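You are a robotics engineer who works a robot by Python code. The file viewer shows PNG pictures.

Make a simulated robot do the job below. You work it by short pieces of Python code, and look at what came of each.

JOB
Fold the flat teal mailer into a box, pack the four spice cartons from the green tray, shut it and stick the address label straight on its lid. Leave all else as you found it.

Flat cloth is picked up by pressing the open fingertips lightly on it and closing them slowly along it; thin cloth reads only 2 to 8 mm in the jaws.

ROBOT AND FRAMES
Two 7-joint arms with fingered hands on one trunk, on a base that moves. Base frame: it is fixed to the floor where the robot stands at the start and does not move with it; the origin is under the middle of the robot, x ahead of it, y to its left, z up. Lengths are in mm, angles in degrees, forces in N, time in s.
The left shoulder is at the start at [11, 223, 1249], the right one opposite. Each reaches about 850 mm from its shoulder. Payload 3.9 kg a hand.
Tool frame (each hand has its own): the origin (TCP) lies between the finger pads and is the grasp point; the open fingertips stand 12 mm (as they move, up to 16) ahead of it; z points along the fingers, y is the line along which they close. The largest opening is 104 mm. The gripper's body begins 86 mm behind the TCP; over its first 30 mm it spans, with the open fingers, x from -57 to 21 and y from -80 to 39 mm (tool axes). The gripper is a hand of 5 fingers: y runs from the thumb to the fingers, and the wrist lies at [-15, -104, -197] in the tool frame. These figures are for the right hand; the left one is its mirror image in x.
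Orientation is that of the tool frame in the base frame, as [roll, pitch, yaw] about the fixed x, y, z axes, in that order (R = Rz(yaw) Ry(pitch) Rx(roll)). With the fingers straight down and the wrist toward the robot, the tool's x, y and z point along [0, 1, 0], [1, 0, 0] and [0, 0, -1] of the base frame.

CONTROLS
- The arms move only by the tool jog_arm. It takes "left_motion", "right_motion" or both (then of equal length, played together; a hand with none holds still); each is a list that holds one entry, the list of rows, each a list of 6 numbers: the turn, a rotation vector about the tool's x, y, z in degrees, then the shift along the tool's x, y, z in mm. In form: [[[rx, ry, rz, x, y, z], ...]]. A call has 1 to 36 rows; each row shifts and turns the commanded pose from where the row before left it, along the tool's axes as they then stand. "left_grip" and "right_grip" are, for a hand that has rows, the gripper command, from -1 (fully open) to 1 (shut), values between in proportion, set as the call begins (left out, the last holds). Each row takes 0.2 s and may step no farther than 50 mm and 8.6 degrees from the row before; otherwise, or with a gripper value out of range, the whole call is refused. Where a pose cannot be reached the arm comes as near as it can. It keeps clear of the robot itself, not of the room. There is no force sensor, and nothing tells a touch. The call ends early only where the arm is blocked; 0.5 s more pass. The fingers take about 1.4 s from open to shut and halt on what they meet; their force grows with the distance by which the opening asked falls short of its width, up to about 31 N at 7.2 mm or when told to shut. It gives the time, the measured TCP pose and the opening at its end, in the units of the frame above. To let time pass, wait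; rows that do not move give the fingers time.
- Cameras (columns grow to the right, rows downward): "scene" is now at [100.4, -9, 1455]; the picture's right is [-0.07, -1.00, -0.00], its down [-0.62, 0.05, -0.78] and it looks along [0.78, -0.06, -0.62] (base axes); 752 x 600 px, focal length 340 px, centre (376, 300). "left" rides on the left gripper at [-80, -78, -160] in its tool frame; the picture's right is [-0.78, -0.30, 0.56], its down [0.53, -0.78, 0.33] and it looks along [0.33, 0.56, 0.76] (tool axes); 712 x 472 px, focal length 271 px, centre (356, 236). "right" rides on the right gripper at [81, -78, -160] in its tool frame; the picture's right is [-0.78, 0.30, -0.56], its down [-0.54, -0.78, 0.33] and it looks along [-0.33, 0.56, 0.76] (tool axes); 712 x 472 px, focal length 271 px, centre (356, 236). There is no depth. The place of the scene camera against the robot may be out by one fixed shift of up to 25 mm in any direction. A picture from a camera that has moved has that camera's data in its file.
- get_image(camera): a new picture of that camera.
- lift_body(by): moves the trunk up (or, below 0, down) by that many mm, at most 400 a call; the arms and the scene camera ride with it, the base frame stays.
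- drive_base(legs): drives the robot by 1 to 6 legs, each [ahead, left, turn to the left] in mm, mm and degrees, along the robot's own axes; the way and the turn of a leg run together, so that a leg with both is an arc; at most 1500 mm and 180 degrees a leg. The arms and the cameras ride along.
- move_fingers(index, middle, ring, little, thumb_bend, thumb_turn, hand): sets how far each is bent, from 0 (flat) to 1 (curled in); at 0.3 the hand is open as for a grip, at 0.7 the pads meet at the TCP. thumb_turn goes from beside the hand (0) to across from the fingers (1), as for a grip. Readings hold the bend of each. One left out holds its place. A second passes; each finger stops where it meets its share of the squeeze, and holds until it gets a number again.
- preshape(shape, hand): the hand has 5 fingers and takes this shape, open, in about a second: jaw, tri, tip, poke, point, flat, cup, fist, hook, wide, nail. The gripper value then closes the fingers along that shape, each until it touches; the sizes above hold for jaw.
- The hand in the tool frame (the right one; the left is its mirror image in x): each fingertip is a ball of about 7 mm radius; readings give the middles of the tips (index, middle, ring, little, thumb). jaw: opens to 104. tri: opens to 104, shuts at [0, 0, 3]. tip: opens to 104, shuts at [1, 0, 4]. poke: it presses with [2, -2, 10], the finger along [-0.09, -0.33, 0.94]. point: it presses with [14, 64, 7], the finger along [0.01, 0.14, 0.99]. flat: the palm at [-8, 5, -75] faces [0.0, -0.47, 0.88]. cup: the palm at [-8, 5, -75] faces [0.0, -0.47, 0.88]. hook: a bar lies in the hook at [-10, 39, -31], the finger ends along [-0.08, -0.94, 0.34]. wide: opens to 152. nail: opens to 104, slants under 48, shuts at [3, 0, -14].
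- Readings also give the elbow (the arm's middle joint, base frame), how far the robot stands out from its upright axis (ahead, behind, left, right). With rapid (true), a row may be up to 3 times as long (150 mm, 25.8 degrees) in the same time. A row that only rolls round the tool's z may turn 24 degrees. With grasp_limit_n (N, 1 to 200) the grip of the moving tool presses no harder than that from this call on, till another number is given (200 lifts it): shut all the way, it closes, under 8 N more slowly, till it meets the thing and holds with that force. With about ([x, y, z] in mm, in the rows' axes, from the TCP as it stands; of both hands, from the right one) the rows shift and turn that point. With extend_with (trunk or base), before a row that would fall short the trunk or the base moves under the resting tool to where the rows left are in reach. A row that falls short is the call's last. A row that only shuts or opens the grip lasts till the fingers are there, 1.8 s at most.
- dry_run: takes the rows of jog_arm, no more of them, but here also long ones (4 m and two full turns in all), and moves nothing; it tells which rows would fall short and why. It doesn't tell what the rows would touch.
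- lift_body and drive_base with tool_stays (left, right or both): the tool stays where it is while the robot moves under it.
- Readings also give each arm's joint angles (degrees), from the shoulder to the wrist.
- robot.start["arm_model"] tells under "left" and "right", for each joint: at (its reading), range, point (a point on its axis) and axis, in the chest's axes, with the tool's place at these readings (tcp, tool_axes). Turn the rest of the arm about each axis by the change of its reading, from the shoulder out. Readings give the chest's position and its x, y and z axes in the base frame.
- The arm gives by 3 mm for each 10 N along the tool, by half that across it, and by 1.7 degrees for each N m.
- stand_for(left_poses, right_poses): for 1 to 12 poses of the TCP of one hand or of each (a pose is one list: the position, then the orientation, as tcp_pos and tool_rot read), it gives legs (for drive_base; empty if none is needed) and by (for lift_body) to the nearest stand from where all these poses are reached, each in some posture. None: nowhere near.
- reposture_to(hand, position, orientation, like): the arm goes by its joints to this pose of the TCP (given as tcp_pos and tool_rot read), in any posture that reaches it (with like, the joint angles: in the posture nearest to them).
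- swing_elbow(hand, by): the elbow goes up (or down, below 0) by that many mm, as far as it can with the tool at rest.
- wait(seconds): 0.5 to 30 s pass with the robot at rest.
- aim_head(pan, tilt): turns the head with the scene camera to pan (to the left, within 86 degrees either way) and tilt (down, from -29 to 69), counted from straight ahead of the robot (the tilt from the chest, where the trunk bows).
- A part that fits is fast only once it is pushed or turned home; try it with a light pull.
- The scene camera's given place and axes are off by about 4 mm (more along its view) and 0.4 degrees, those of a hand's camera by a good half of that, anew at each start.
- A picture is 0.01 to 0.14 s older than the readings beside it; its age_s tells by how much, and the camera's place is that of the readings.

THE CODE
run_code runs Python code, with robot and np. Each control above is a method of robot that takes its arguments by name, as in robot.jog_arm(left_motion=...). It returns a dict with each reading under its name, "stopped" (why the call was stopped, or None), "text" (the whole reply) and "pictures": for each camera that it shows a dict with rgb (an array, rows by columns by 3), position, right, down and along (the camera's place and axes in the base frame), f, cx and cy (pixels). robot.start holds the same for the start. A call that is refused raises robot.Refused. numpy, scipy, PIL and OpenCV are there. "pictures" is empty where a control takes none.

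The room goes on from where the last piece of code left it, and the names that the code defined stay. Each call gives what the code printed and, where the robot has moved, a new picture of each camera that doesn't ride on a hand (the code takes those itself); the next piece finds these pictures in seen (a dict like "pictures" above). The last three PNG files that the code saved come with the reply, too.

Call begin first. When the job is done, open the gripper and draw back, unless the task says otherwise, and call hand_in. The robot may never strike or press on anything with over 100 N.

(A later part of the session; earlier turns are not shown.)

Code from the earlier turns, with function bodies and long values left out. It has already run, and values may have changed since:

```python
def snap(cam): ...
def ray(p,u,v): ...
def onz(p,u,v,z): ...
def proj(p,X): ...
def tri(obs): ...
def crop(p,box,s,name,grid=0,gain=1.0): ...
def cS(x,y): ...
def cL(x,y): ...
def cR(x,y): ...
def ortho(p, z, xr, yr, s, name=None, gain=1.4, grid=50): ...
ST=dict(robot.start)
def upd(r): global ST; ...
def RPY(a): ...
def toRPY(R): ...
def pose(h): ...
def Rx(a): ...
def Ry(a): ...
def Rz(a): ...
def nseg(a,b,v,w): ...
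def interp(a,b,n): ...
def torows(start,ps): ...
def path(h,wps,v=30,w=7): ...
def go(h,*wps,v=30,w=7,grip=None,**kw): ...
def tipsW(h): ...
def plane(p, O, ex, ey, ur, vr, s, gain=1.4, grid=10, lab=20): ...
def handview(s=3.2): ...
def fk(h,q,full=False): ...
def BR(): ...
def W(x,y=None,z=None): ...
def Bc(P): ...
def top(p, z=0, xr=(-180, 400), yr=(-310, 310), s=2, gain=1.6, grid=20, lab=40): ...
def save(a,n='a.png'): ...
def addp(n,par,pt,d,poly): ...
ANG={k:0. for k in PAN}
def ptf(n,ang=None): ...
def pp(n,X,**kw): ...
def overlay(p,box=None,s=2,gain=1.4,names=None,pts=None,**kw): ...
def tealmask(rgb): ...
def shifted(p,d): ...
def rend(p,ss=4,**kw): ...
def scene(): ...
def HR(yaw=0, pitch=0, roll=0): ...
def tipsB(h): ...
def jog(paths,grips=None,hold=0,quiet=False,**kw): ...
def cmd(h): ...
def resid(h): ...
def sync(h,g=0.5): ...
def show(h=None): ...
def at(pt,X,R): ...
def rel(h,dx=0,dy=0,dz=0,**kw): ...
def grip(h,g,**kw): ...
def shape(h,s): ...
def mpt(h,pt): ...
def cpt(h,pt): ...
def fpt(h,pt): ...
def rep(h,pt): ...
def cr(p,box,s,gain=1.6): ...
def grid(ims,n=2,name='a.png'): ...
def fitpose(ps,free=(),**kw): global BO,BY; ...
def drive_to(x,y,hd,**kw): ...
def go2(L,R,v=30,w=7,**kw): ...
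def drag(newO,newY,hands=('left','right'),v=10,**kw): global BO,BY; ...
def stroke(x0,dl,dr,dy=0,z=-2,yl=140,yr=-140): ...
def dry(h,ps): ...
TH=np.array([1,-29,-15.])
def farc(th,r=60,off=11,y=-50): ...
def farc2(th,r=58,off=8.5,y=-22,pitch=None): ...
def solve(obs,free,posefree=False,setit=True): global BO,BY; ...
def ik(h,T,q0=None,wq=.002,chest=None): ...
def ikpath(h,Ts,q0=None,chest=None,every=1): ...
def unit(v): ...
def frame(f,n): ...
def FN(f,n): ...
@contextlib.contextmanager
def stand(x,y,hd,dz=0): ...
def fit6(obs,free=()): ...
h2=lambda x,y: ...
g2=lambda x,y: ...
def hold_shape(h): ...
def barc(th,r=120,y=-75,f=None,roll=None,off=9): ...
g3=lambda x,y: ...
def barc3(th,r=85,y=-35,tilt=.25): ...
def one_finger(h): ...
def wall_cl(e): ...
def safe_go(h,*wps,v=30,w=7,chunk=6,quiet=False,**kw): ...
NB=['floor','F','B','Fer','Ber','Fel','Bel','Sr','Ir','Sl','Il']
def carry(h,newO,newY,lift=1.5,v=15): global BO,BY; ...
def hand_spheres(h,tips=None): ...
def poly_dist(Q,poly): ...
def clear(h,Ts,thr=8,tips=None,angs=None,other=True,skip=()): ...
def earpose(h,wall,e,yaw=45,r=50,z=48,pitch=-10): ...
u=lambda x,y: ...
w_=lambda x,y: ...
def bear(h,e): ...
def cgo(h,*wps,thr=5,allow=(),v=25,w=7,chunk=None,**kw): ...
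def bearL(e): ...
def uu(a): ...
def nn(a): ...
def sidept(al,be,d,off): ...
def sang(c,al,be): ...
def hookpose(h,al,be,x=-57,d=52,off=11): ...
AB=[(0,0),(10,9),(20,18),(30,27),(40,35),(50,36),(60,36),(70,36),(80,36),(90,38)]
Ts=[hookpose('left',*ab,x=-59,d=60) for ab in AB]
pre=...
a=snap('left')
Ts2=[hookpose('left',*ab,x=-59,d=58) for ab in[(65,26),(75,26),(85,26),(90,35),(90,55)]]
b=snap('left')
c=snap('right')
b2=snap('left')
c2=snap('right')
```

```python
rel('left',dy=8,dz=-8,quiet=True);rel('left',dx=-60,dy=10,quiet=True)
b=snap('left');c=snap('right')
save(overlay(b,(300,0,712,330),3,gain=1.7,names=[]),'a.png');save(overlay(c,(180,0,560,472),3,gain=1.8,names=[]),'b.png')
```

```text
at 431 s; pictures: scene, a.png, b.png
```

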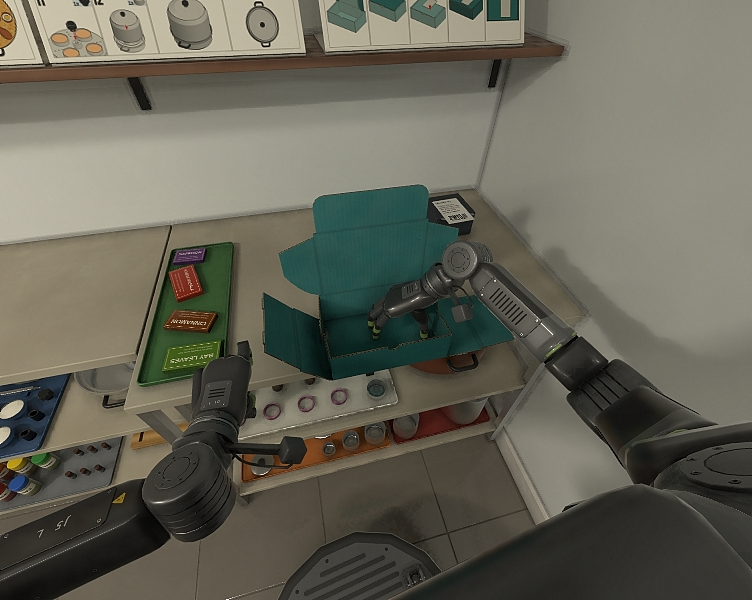

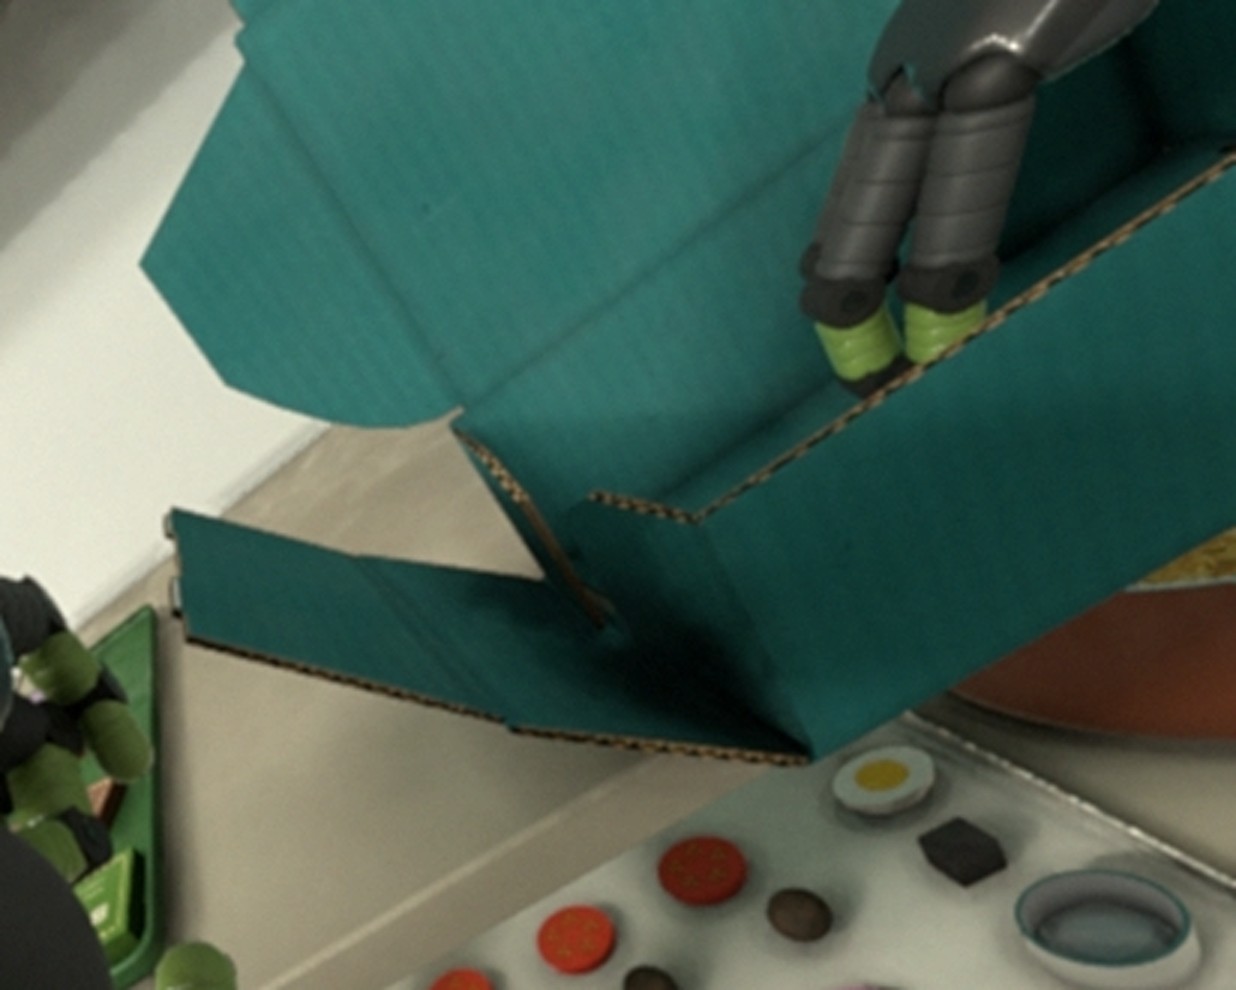

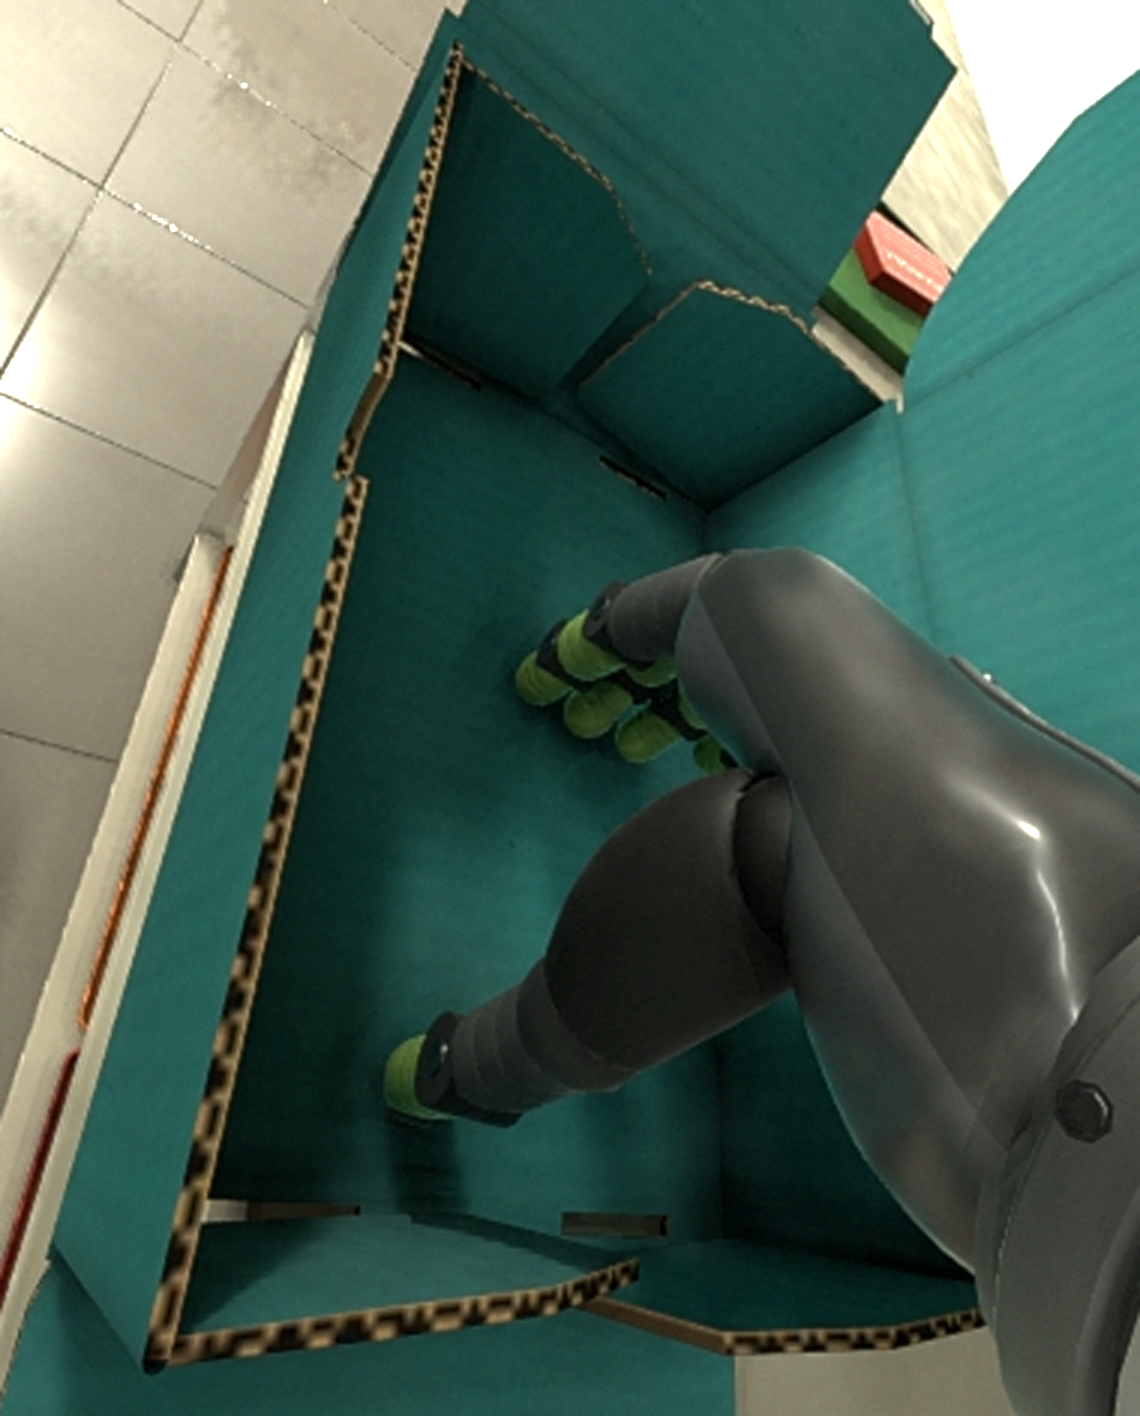

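```python
u=lambda x,y:(300+x/3,y/3);w_=lambda x,y:(180+x/3,y/3)
ANG.update(sang('l',42,8))
solve([(b,u(699,519),'F',(-151.5,117)),(b,u(812,760),'floor',(-77,119)),(b,u(513,728),'Sl',(-77,196.5)),(b,u(186,638),'Il',(-70.5,278)),(b,u(174,510),'Il',(70.5,278)),(b,u(463,411),'lid',(153,110)),(b,u(142,264),'Wl',(271,175.5)),
 (c,w_(458,50),'F',(-151.5,117)),(c,w_(157,1358),'F',(-151.5,-117)),(c,w_(706,513),'floor',(75,117)),(c,w_(632,479),'floor',(40.5,113.5)),(c,w_(614,1224),'floor',(40.5,-113.5)),(c,w_(898,408),'lid',(153,110)),(c,w_(955,69),'Il',(70.5,278)),(c,w_(52,1248),'floor',(-77,-118)),
 (c,w_(636,1270),'Fer',(-134,-188)),(c,w_(726,1340),'Ber',(134,-188)),(c,w_(651,271),'Fel',(-134,188)),(c,w_(699,284),'Bel',(134,188))],['F','B','lid','Sl','Il','Fer','Ber','Fel','Bel'],posefree=True)
```

```text
{'F': 89.6, 'B': 86.2, 'lid': -11.9, 'Sl': 42.5, 'Il': 9.6, 'Fer': 93.0, 'Ber': 86.4, 'Fel': 89.0, 'Bel': 86.9} [608.5 -11.3 785. ] -7.09 res [-2.4 -7.4 -1.5 -5.7 -4.   0.8 -2.6 -1.1 -3.2 -1.  -1.2 -3.5 -0.5  0.3  0.8 -5.8  0.3  2.8 -0.9 -1.3  0.8 -1.4  1.  -0.6  0.8 -0.8 -0.7 -2.4 -2.1 -1.1 -0.3
  0.   0.1 -0.  -0.5  0.  -0.6 -0. ]
at 431 s; pictures: none, as the robot has not moved
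```

```python
ANG.update(lid=-3)
def jawtips(h,w):
    a=w/2+8;sg=1 if h=='right' else -1
    return np.array([[6,a,4],[-11,a,4],[-27,a+1,0],[-42,a+2-w*.04,-12-w*.07],[0,-a,2.5]])*[sg,1,1]
def pushpose(h,al,be,d,pitch,w=104,x=-8):
    sy=1 if h=='left' else -1;y,z=sidept(al,be,d,8.5)
    return at([0,w/2+8,4],[x,sy*y,z],HR(-sy*90,pitch)),w
def pinchpose(h,be,d,zt,x=-8,inw=1.,al=90):
    sy=1 if h=='left' else -1;yf,zf=sidept(al,be,d,8.5);yt=119.5+1.2+9-inw
    s=np.hypot(yt-yf,zf-zt);p=np.degrees(np.arctan2(zf-zt,yt-yf))
    return at([0,0,3.2],[x,sy*(yf+yt)/2,(zf+zt)/2],HR(-sy*90,p)),s-16
KP=[(55,22,62,12),(70,26,58,18),(85,28,56,20),(90,45,55,20),(90,65,55,20)]
KQ=[(85,55,66),(100,55,62),(115,54,57),(130,52,51),(145,50,45),(160,48,40),(172,46,37),(180,45,36)]
for k in KP:
    T,w=pushpose('left',*k);clear('left',[T],tips=jawtips('left',w),angs=[sang('l',*k[:2])]);ikpath('left',[T])
for k in KQ:
    T,w=pinchpose('left',*k);print(k,round(w),np.round(np.degrees(np.arcsin(T[1][2,1]))),end=' ');clear('left',[T],tips=jawtips('left',w),angs=[sang('l',90,k[0])])
ikpath('left',[T]);
```

```text
left 1 poses: middle-Il -1@0, little-Il 7@0, index-Il 1@0, ring-Il -1@0
0 [ 50  15 -31  74  80 -90 -62] e0.0 elb [401 495 982] wrist [  7 391 288]
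left 1 poses: middle-Il 1@0, index-Il 1@0, ring-Il 1@0
0 [ 48  11 -29  73  80 -87 -62] e0.0 elb [397 472 972] wrist [  7 367 276]
left 1 poses: middle-Il 1@0, index-Il 1@0, ring-Il 2@0
0 [ 48   7 -30  72  79 -84 -62] e0.0 elb [398 451 968] wrist [  7 334 269]
left 1 poses: middle-Il 1@0, index-Il 1@0, ring-Il 4@0
0 [ 48   4 -32  70  78 -81 -62] e0.0 elb [398 435 967] wrist [  7 307 259]
left 1 poses: middle-Il 1@0, index-Il 1@0, ring-Il 4@0
0 [ 47   3 -33  68  77 -79 -63] e0.0 elb [395 426 964] wrist [  7 292 245]
(85, 55, 66) 57 22.0 left 1 poses: thumb-Fel 3@0, thumb-Sl -1@0, thumb-Pl 3@0, middle-Il -0@0, index-Il -0@0, ring-Il 4@0
(100, 55, 62) 56 13.0 left 1 poses: thumb-Fel 2@0, thumb-Sl -1@0, thumb-Pl 4@0, middle-Il -0@0, index-Il -0@0, ring-Il 4@0
(115, 54, 57) 52 6.0 left 1 poses: thumb-Fel 1@0, thumb-Sl -1@0, thumb-Pl 5@0, middle-Il -0@0, index-Il -0@0, ring-Il 4@0
(130, 52, 51) 45 0.0 left 1 poses: thumb-Fel 1@0, thumb-Sl -1@0, thumb-Pl 6@0, middle-Il -0@0, index-Il -0@0, ring-Il 4@0
(145, 50, 45) 36 -4.0 left 1 poses: thumb-Fel 0@0, thumb-Bel 8@0, thumb-Sl -1@0, thumb-Pl 7@0, middle-Il -0@0, index-Il -0@0, ring-Il 3@0
(160, 48, 40) 25 -8.0 left 1 poses: thumb-Fel 0@0, thumb-Bel 8@0, thumb-Sl -1@0, thumb-Pl 7@0, middle-Il 0@0, index-Il 0@0, ring-Il 3@0
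(172, 46, 37) 16 -11.0 left 1 poses: thumb-Fel 0@0, thumb-Bel 7@0, thumb-Sl -1@0, thumb-Pl 8@0, middle-Il 0@0, little-Il 7@0, index-Il 0@0, ring-Il 2@0
(180, 45, 36) 9 -14.0 left 1 poses: thumb-Fel 0@0, index-Fel 6@0, thumb-Bel 7@0, thumb-Sl -1@0, middle-Sl 7@0, index-Sl 7@0, thumb-Pl 7@0, thumb-Il 6@0, middle-Il 0@0, little-Il 6@0, ring-Il 2@0, index-Il 0@0
0 [ 58  -6 -54  57  58 -82 -49] e0.0 elb [ 425  373 1011] wrist [  7 170 252]
at 431 s; pictures: none, as the robot has not moved
```

```python
cgo('left',(W(-110,300,140),HR(-35,20)))
shape('left','jaw');grip('left',-1,quiet=True)
T0=at([0,60,4],[-8,262,100],HR(-90,8))
cgo('left',(W(-30,325,135),HR(-80,8)),T0)
go('left',*[pushpose('left',*k)[0] for k in KP],v=12)
b=snap('left');c=snap('right')
grid([overlay(b,s=1,names=NB,**sang('l',90,65)),overlay(c,s=1,names=NB,**sang('l',90,65))],2)
```

```text
left [-109.9  301.6  142.2] err [0.1 1.6 2.2] [ 0.2 -0.1 -0.3] w 42.0 J [ 69  62 -88 132  28 -38  52] elb [ 312  702 1117]
left [ -8.2 322.9  94.4] err [-0.2  0.9 -1.2] [-0.2  0.1 -0. ] w 94.3 J [ 79  37 -91  72 128 -62 -76] elb [ 423  601 1121]
left [ -9.5 129.5  96.8] err [-1.5  2.2  1.7] [-0.1 -0.2  0.2] w 94.2 J [ 75  19 -90  70 130 -46 -71] elb [ 454  507 1089]
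at 442 s; pictures: scene, a.png
```

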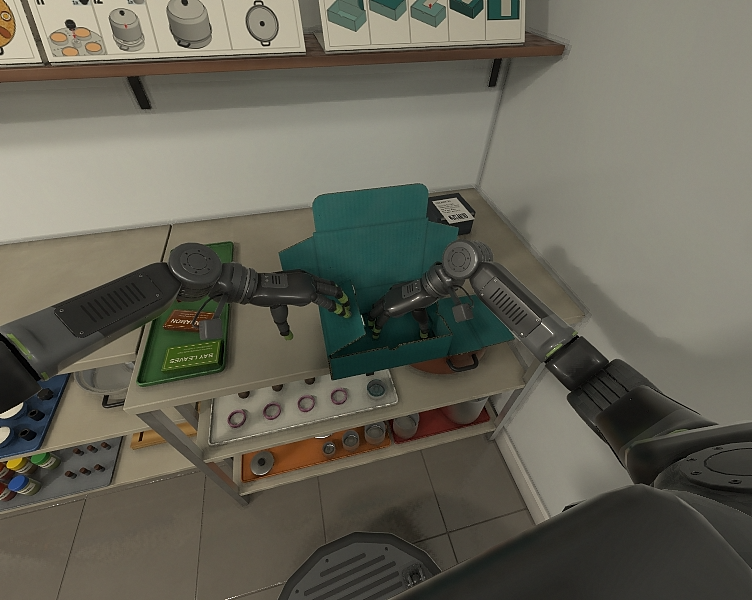

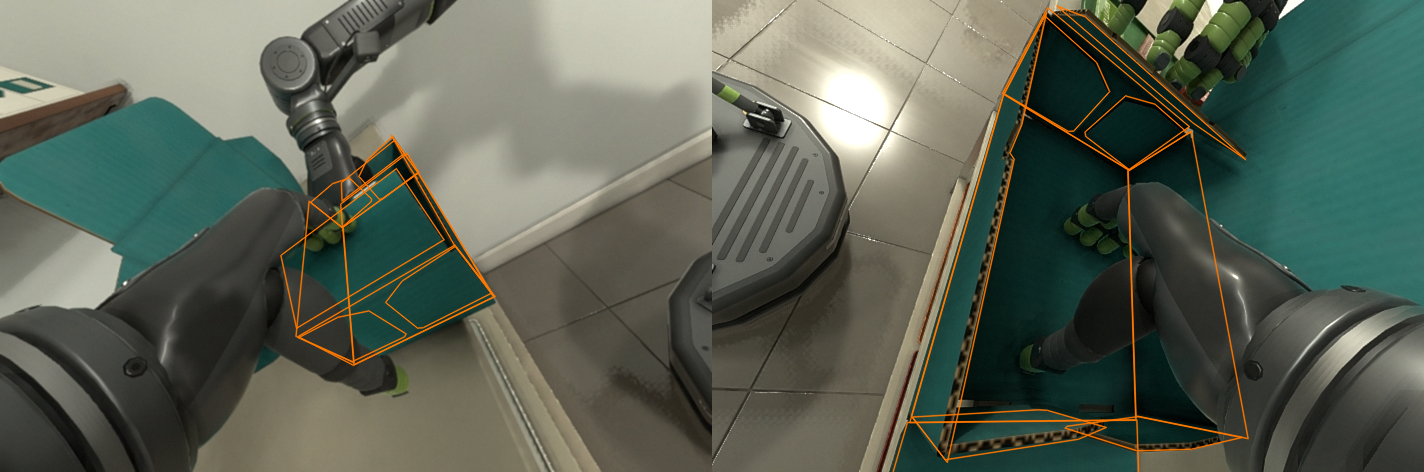

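```python
def step(h,Tw,v=8):
    T,w=Tw;go(h,T,v=v,grip=float(np.clip(1-w/52,-1,1)),quiet=True)
    print('w',round(w),ST[h+'_grip_width'],'err',resid(h)[0],resid(h)[1],'tips',tipsB(h)[[0,1,4],1:].ravel())
step('left',pushpose('left',90,75,56,21,w=80))
for k in KQ[:3]: step('left',pinchpose('left',*k))
b=snap('left');c=snap('right')
grid([overlay(b,(250,100,560,420),2.2,gain=1.7,names=NB,**sang('l',90,115)),overlay(c,(250,0,600,300),2.2,gain=1.7,names=NB,**sang('l',90,115))],2)
```

```text
w 80 80.3 err [-1.  -0.   1.1] [-0.3 -0.   0.2] tips [ 66.3 103.4  64.9 104.5 152.4  70.9]
w 57 52.8 err [-0.9  1.1  0.2] [-0.   0.1  0.1] tips [ 65.2  91.5  63.   92.9 126.4  67.4]
w 56 56.4 err [-0.2 -0.1  0.8] [-0.  -0.2  0.1] tips [ 59.1  77.5  58.2  78.3 129.5  62.6]
w 52 51.3 err [0.8 0.7 1.9] [-0.1 -0.3  0.1] tips [ 61.7  64.6  64.3  64.7 128.7  59.7]
at 448 s; pictures: scene, a.png
```

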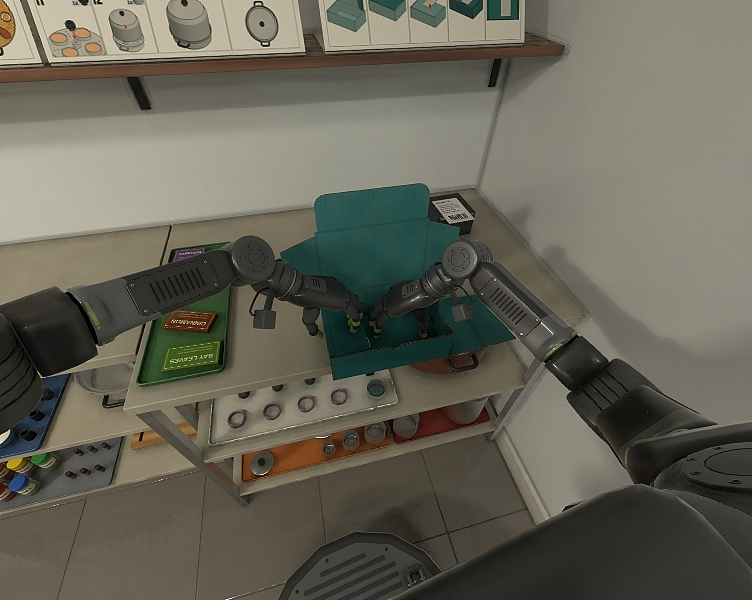

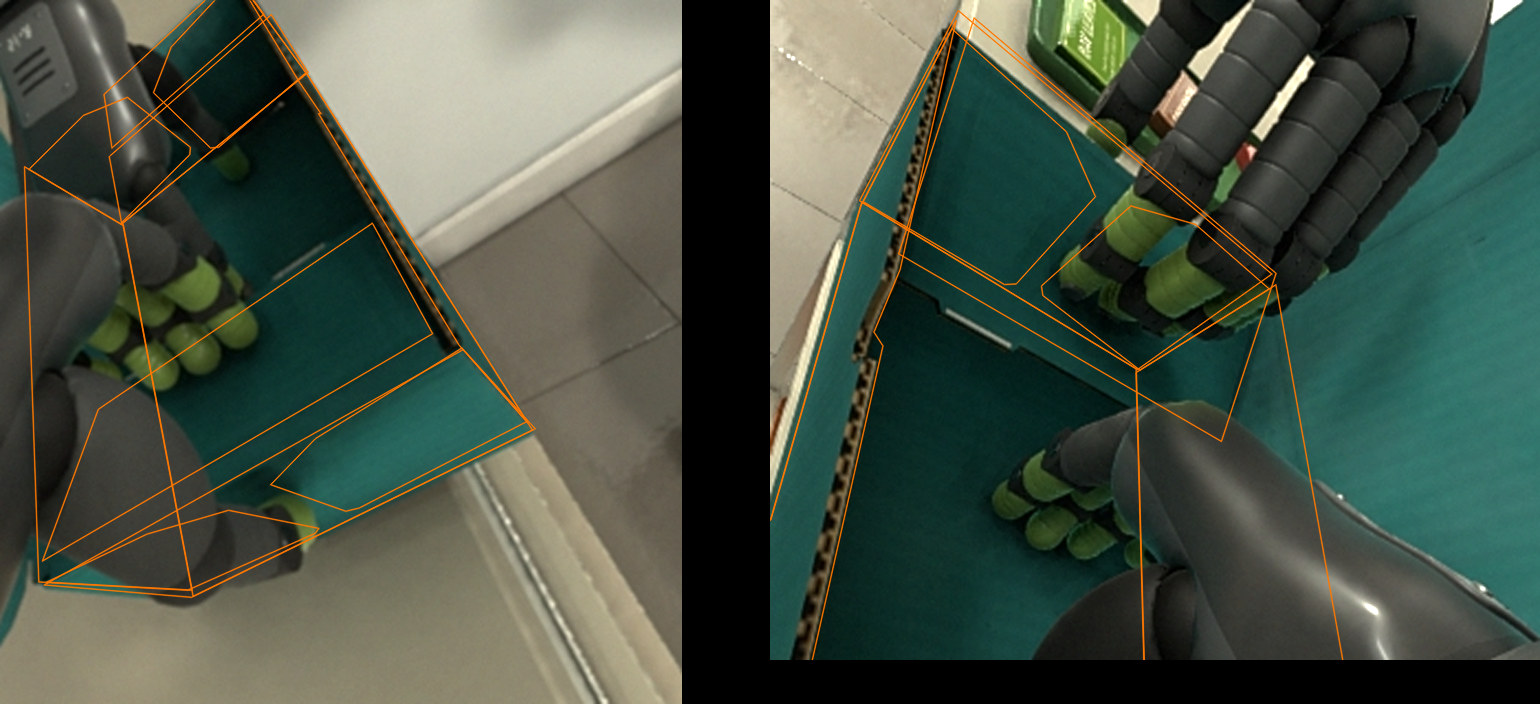

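```python
for k in KQ[3:6]: step('left',pinchpose('left',*k))
b=snap('left');c=snap('right')
grid([overlay(b,(250,100,560,420),2.2,gain=1.7,names=[]),overlay(c,(270,0,520,250),3.5,gain=1.9,names=[])],2)
```

```text
w 45 45.4 err [-0.6  0.3  3.2] [ 0.  -0.2  0.1] tips [ 67.7  53.2  70.5  54.4 130.6  54.3]
w 36 36.7 err [-1.7 -0.2  1.3] [ 0.1  0.1 -0. ] tips [ 77.2  41.1  75.4  41.9 123.6  47.2]
w 25 29.9 err [-1.9  0.8  1.3] [-0.  -0.1 -0. ] tips [ 87.4  34.4  86.1  34.9 125.3  41.4]
at 451 s; pictures: scene, a.png
```

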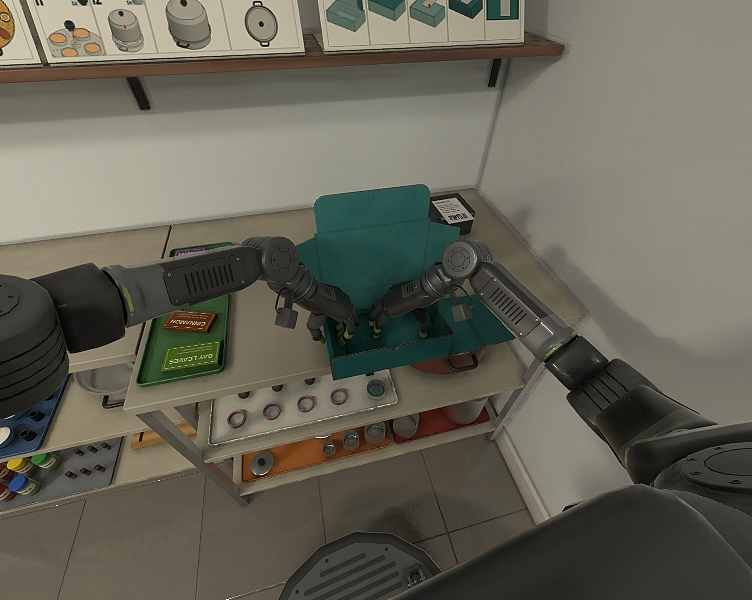

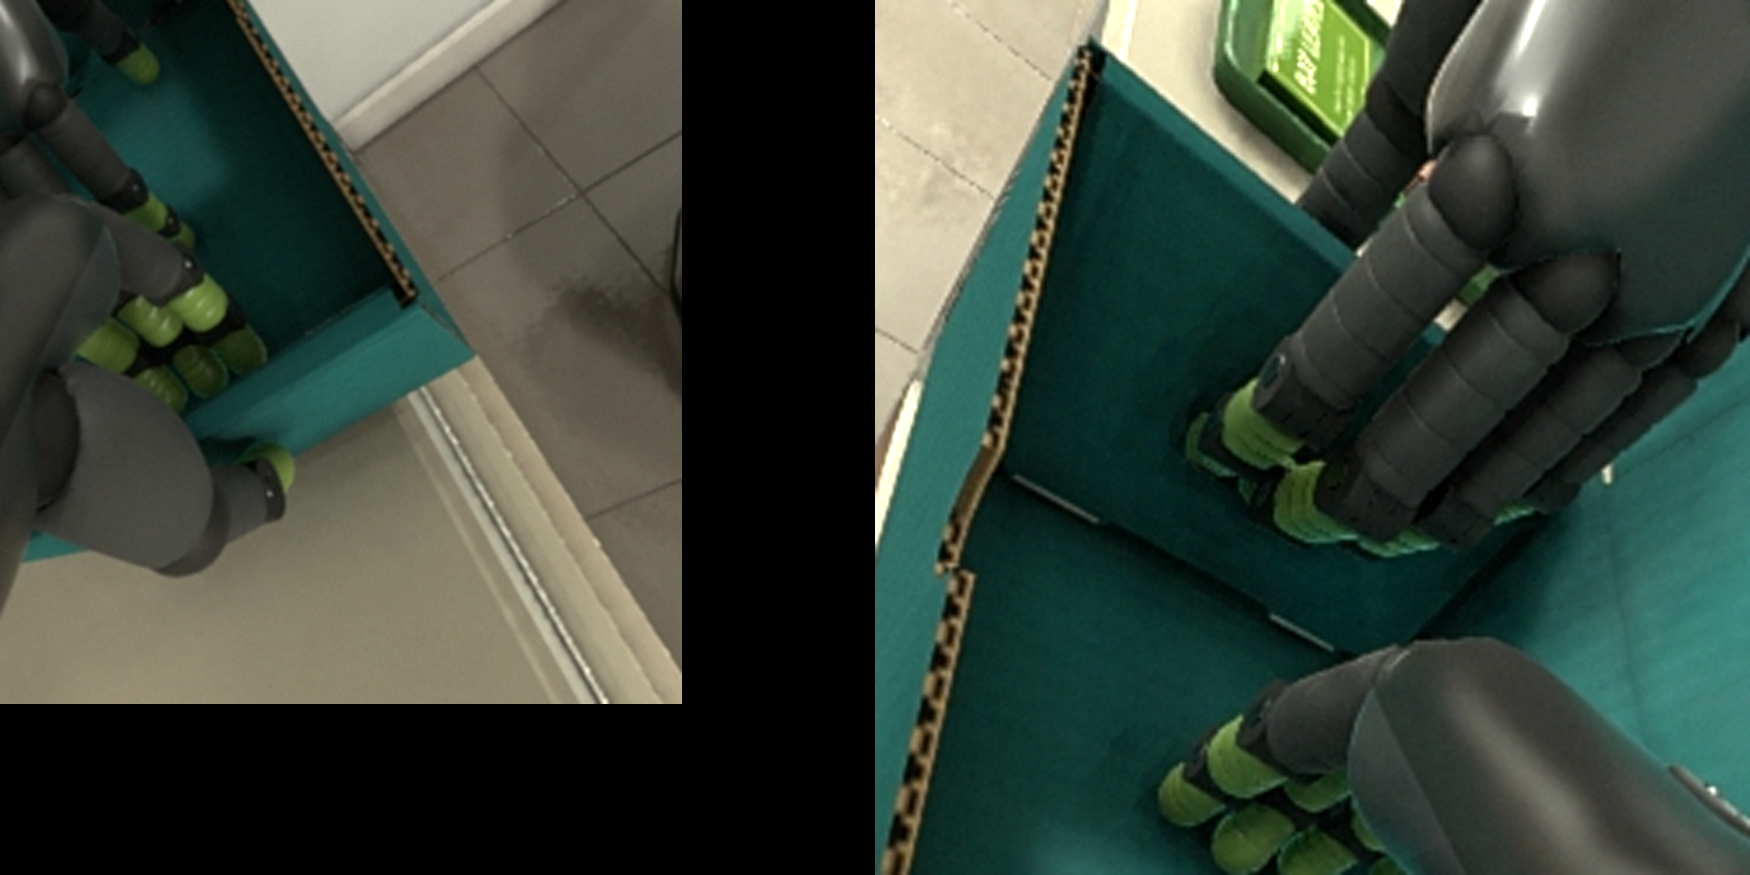

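```python
ims=[]
for k in KQ[6:]:
    step('left',pinchpose('left',*k,inw=0));ims.append(overlay(snap('right'),(270,0,520,250),3,gain=1.9,names=[]))
grid(ims,2)
```

```text
w 17 25.6 err [-0.2 -3.1  3.8] [-0.3 -0.1 -0. ] tips [ 90.1  33.7  90.1  32.7 123.8  41.9]
w 10 24.5 err [-0.6 -3.6  4. ] [-0.6 -0.5 -0. ] tips [ 93.6  32.4  93.1  32.2 125.7  41.5]
at 453 s; pictures: scene, a.png
```

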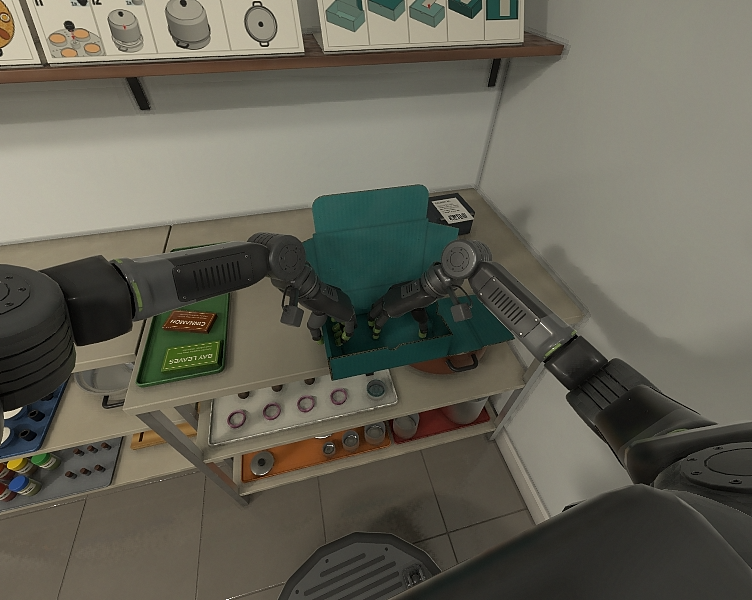

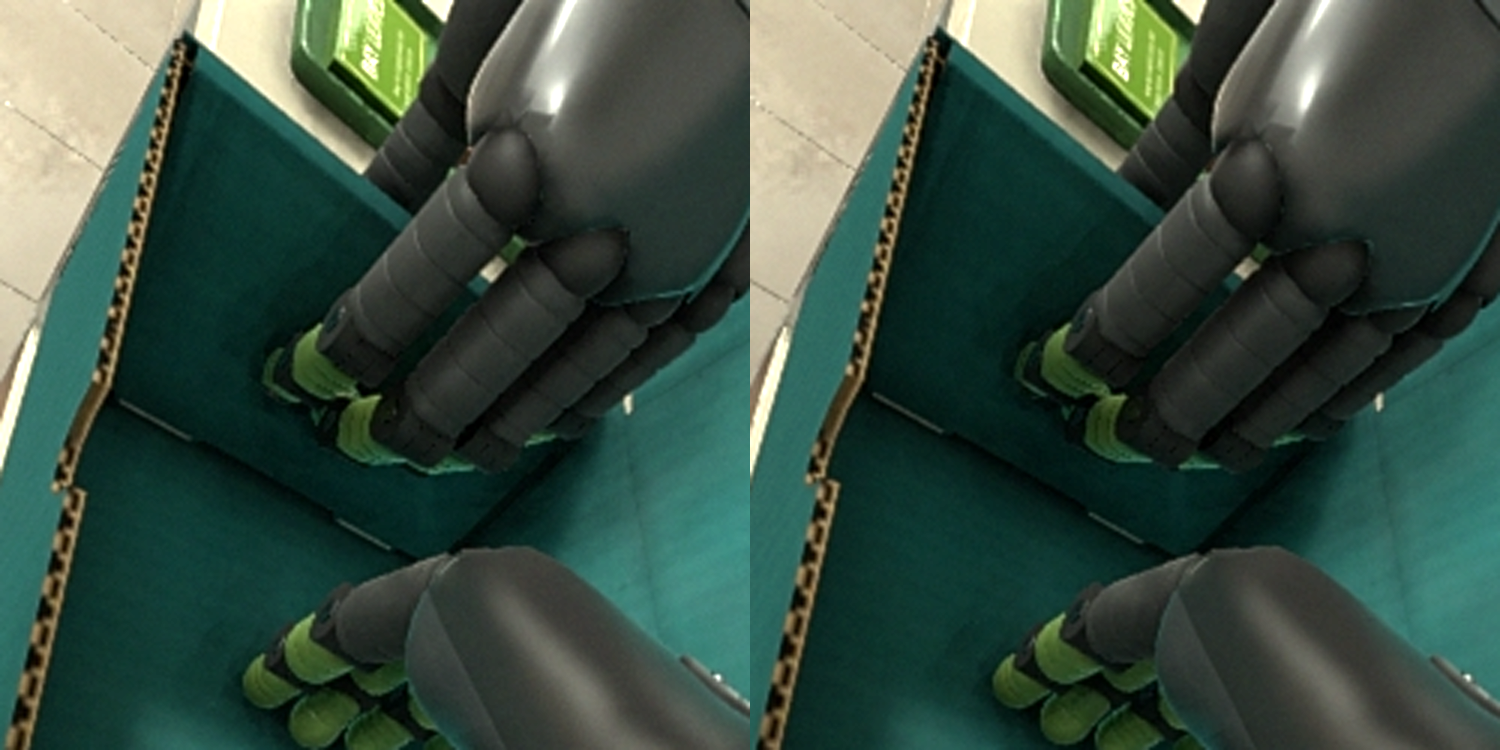

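```python
c=snap('right')
for x,y in[(910-750,415),(1115-750,528)]: print('tab',Bc(onz(c,270+x/3,y/3,785)))
step('left',pinchpose('left',150,50,43,inw=0))
step('left',pinchpose('left',152,63,30,inw=0))
step('left',pinchpose('left',162,63,26,inw=0))
ims=[overlay(snap('right'),(270,0,520,250),3,gain=1.9,names=[])]
step('left',pinchpose('left',171,59,25,inw=0))
ims.append(overlay(snap('right'),(270,0,520,250),3,gain=1.9,names=[]))
step('left',pinchpose('left',180,55,24,inw=0))
ims.append(overlay(snap('right'),(270,0,520,250),3,gain=1.9,names=[]))
grid(ims,2)
```

```text
tab [-40.4  88.    0. ]
tab [39.1 88.1  0. ]
w 34 33.0 err [-1.7  2.   1.5] [ 0.2  0.1 -0.2] tips [ 82.9  38.4  81.3  39.1 126.6  45.2]
w 38 40.7 err [-1.3  1.8  0.5] [ 0.2 -0.3 -0.3] tips [ 76.5  24.   76.4  24.7 130.7  30.8]
w 29 34.1 err [0.1 1.1 0.2] [ 0.   0.2 -0.1] tips [ 83.6  17.6  83.2  17.7 128.5  26.7]
w 19 28.9 err [ 0.2 -1.1  0.9] [-0.4 -0.2 -0.2] tips [ 88.2  17.6  87.5  17.6 125.8  26.3]
w 10 27.8 err [-0.8 -2.1  1.3] [-0.2 -0.1 -0.1] tips [ 91.8  19.3  91.7  19.2 127.3  27.9]
at 458 s; pictures: scene, a.png
```

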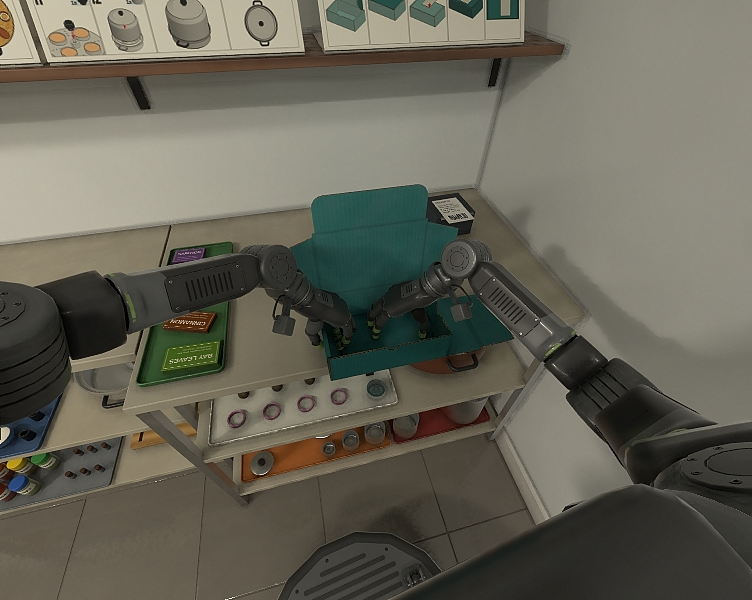

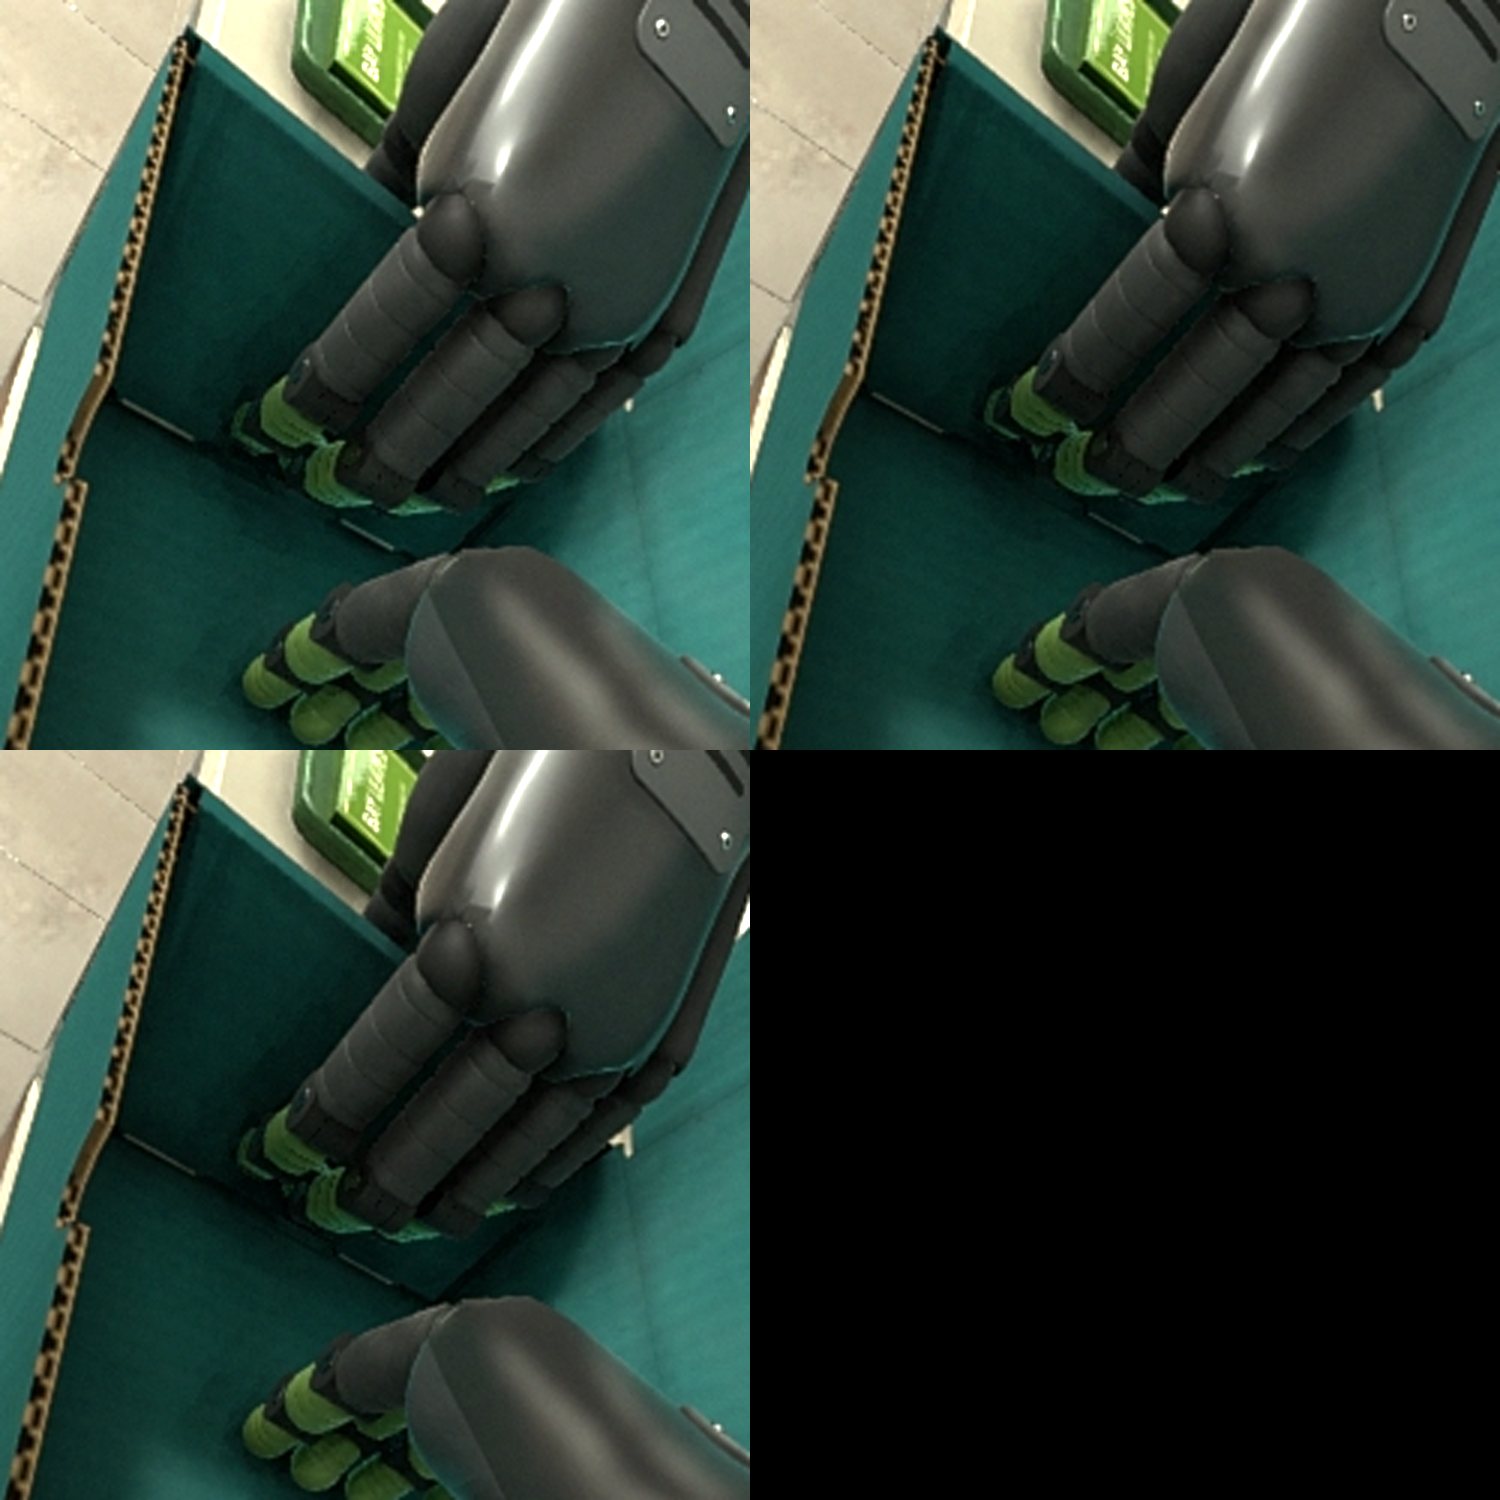

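```python
b0=snap('left')
ims=[]
for p,dz in[(-8,1.5),(0,3),(8,4)]:
    go('left',at([0,0,3.2],[-8,113,23+dz],HR(-90,p)),grip=1,v=3,w=3,quiet=True)
    print(ST['left_grip_width'],resid('left'),tipsB('left')[:,1:].ravel(),resid('right')[0])
    ims.append(overlay(snap('right'),(270,0,520,250),3,gain=1.9,names=[]))
ims.append(overlay(snap('left'),(330,150,517,337),4,gain=1.9,names=[]))
grid(ims,2)
```

```text
9.9 (array([-0.3,  3. , -1. ]), array([ 0.3, -0. , -0. ])) [104.4  22.2 102.6  21.1 101.3  26.1 101.4  37.  121.2  26.2] [-0.1 -1.   5.9]
9.2 (array([-2.2,  4.4, -3.3]), array([ 0.6, -0. , -0.5])) [105.1  23.2 103.8  23.3 104.2  25.2 104.3  38.  122.9  24.4] [-0.3 -1.1  5.8]
9.2 (array([-1. ,  4.2, -3.6]), array([ 0.6,  0.1, -0.4])) [105.6  25.6 104.6  25.7 104.6  27.6 105.6  40.3 123.4  24.9] [-0.2 -1.2  5.8]
at 463 s; pictures: scene, a.png
```

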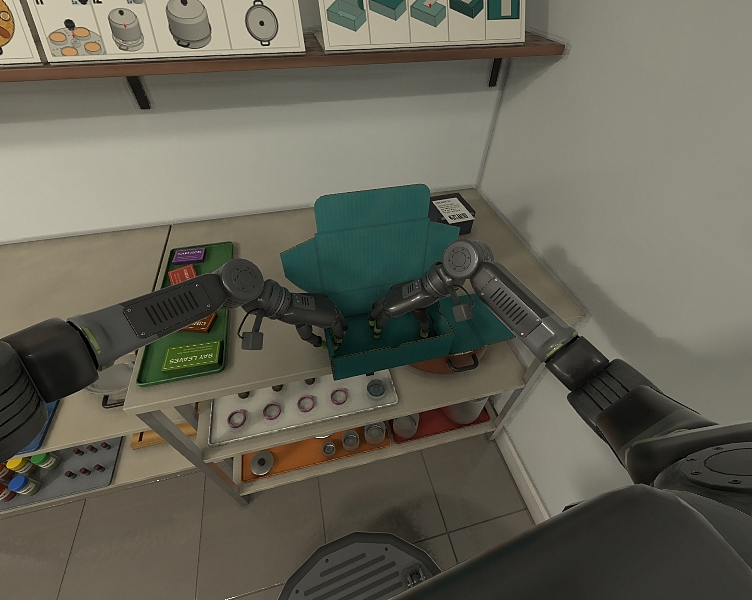

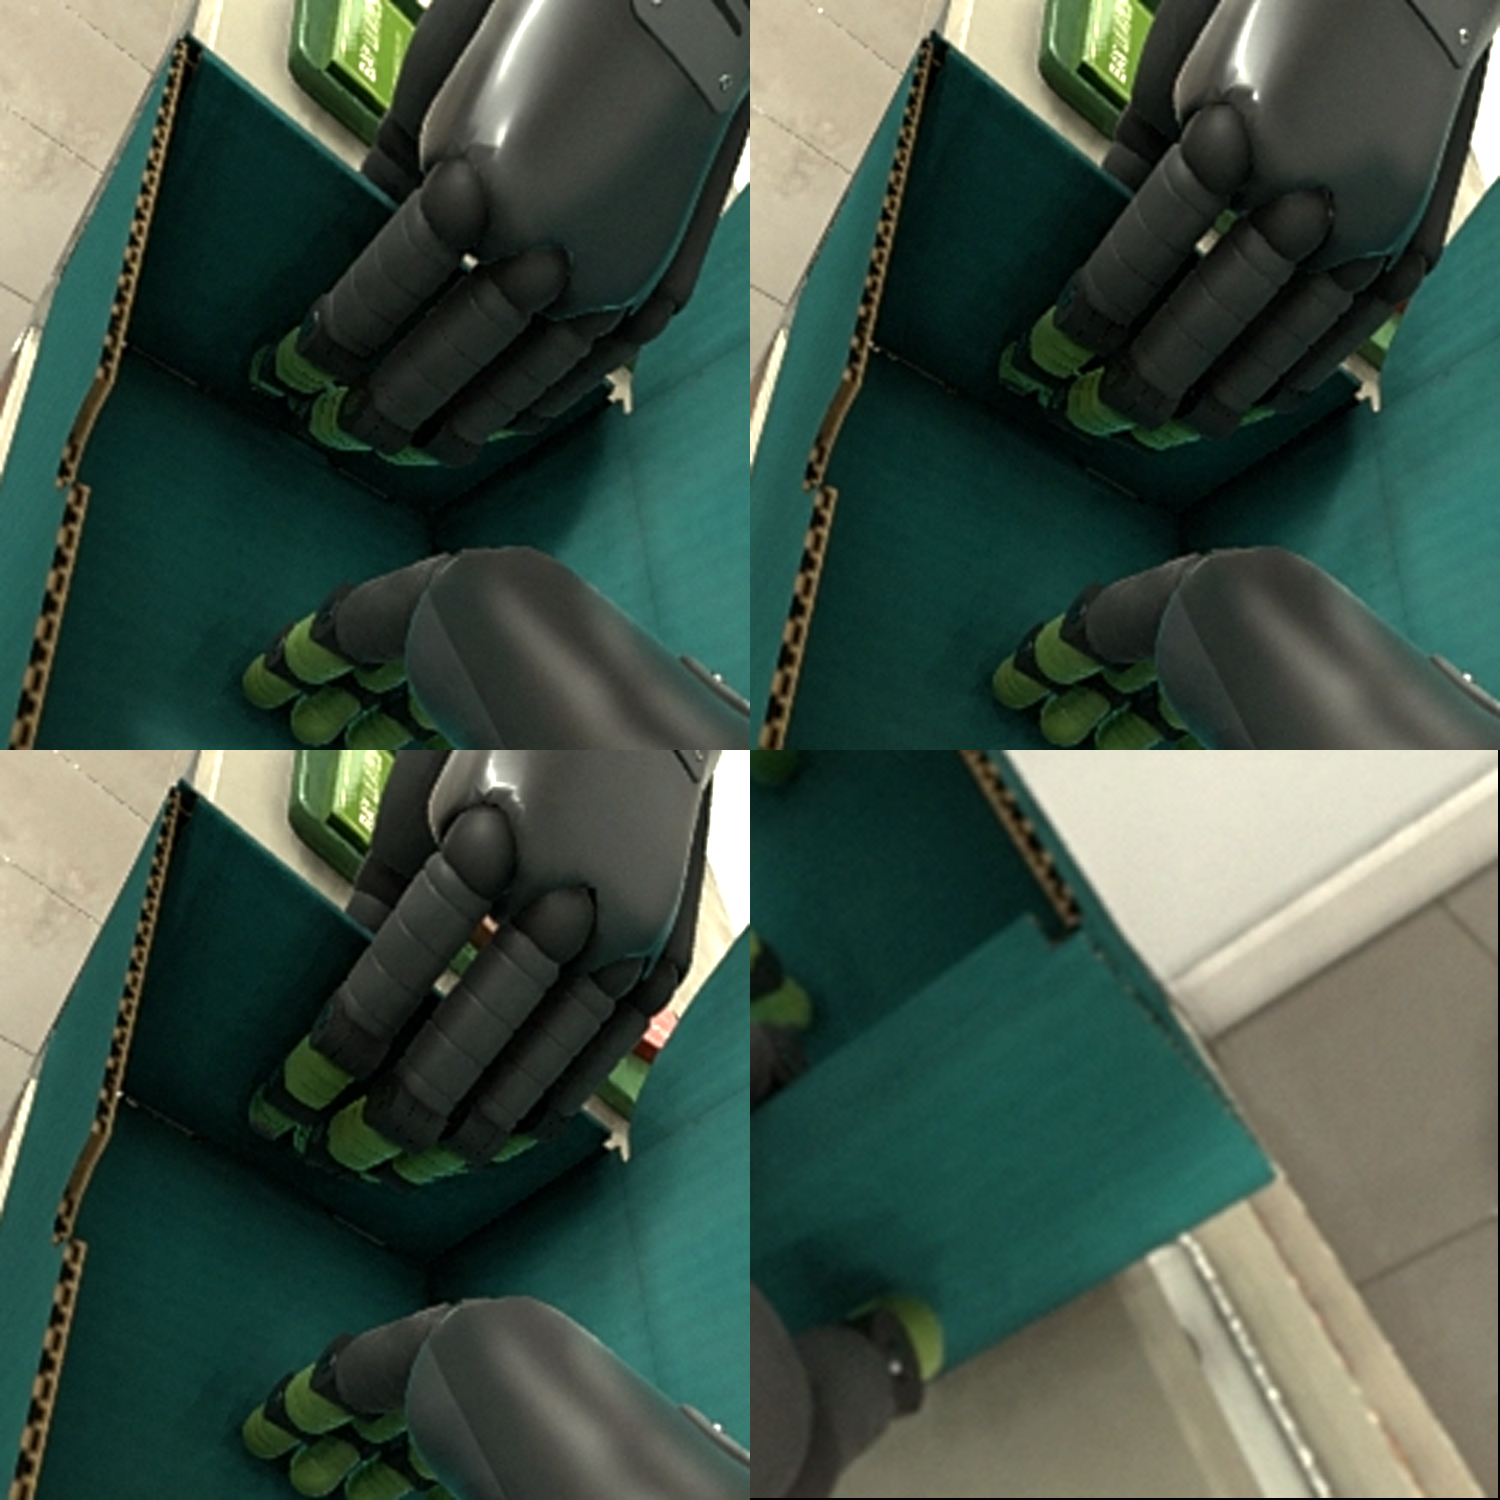

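```python
go('left',at([0,0,3.2],[-8,115,22],HR(-90,-4)),v=3,w=3)
ims=[overlay(snap('right'),(270,0,520,250),3,gain=1.9,names=[])]
for g in(0.65,0.3):
    grip('left',g);ims.append(overlay(snap('right'),(270,0,520,250),3,gain=1.9,names=[]))
ims.append(overlay(snap('left'),(330,150,517,337),4,gain=1.9,names=[]))
grid(ims,2)
```

```text
left [-10.2 115.6  27.9] err [-2.2  0.8  2.7] [-0.3  0.3 -0.1] w 9.9 J [  82    4 -107   60  118  -47  -55] elb [ 472  425 1122]
left [ -8.6 116.4  26.1] err [-0.6  1.6  0.9] [-0.2  0.1  0.1] w 17.7 J [  82    4 -107   60  118  -46  -54] elb [ 472  425 1122]
left [ -8.6 116.6  26.1] err [-0.6  1.8  0.9] [-0.2  0.1  0.1] w 35.7 J [  82    4 -107   60  118  -47  -54] elb [ 472  425 1122]
at 466 s; pictures: scene, a.png
```

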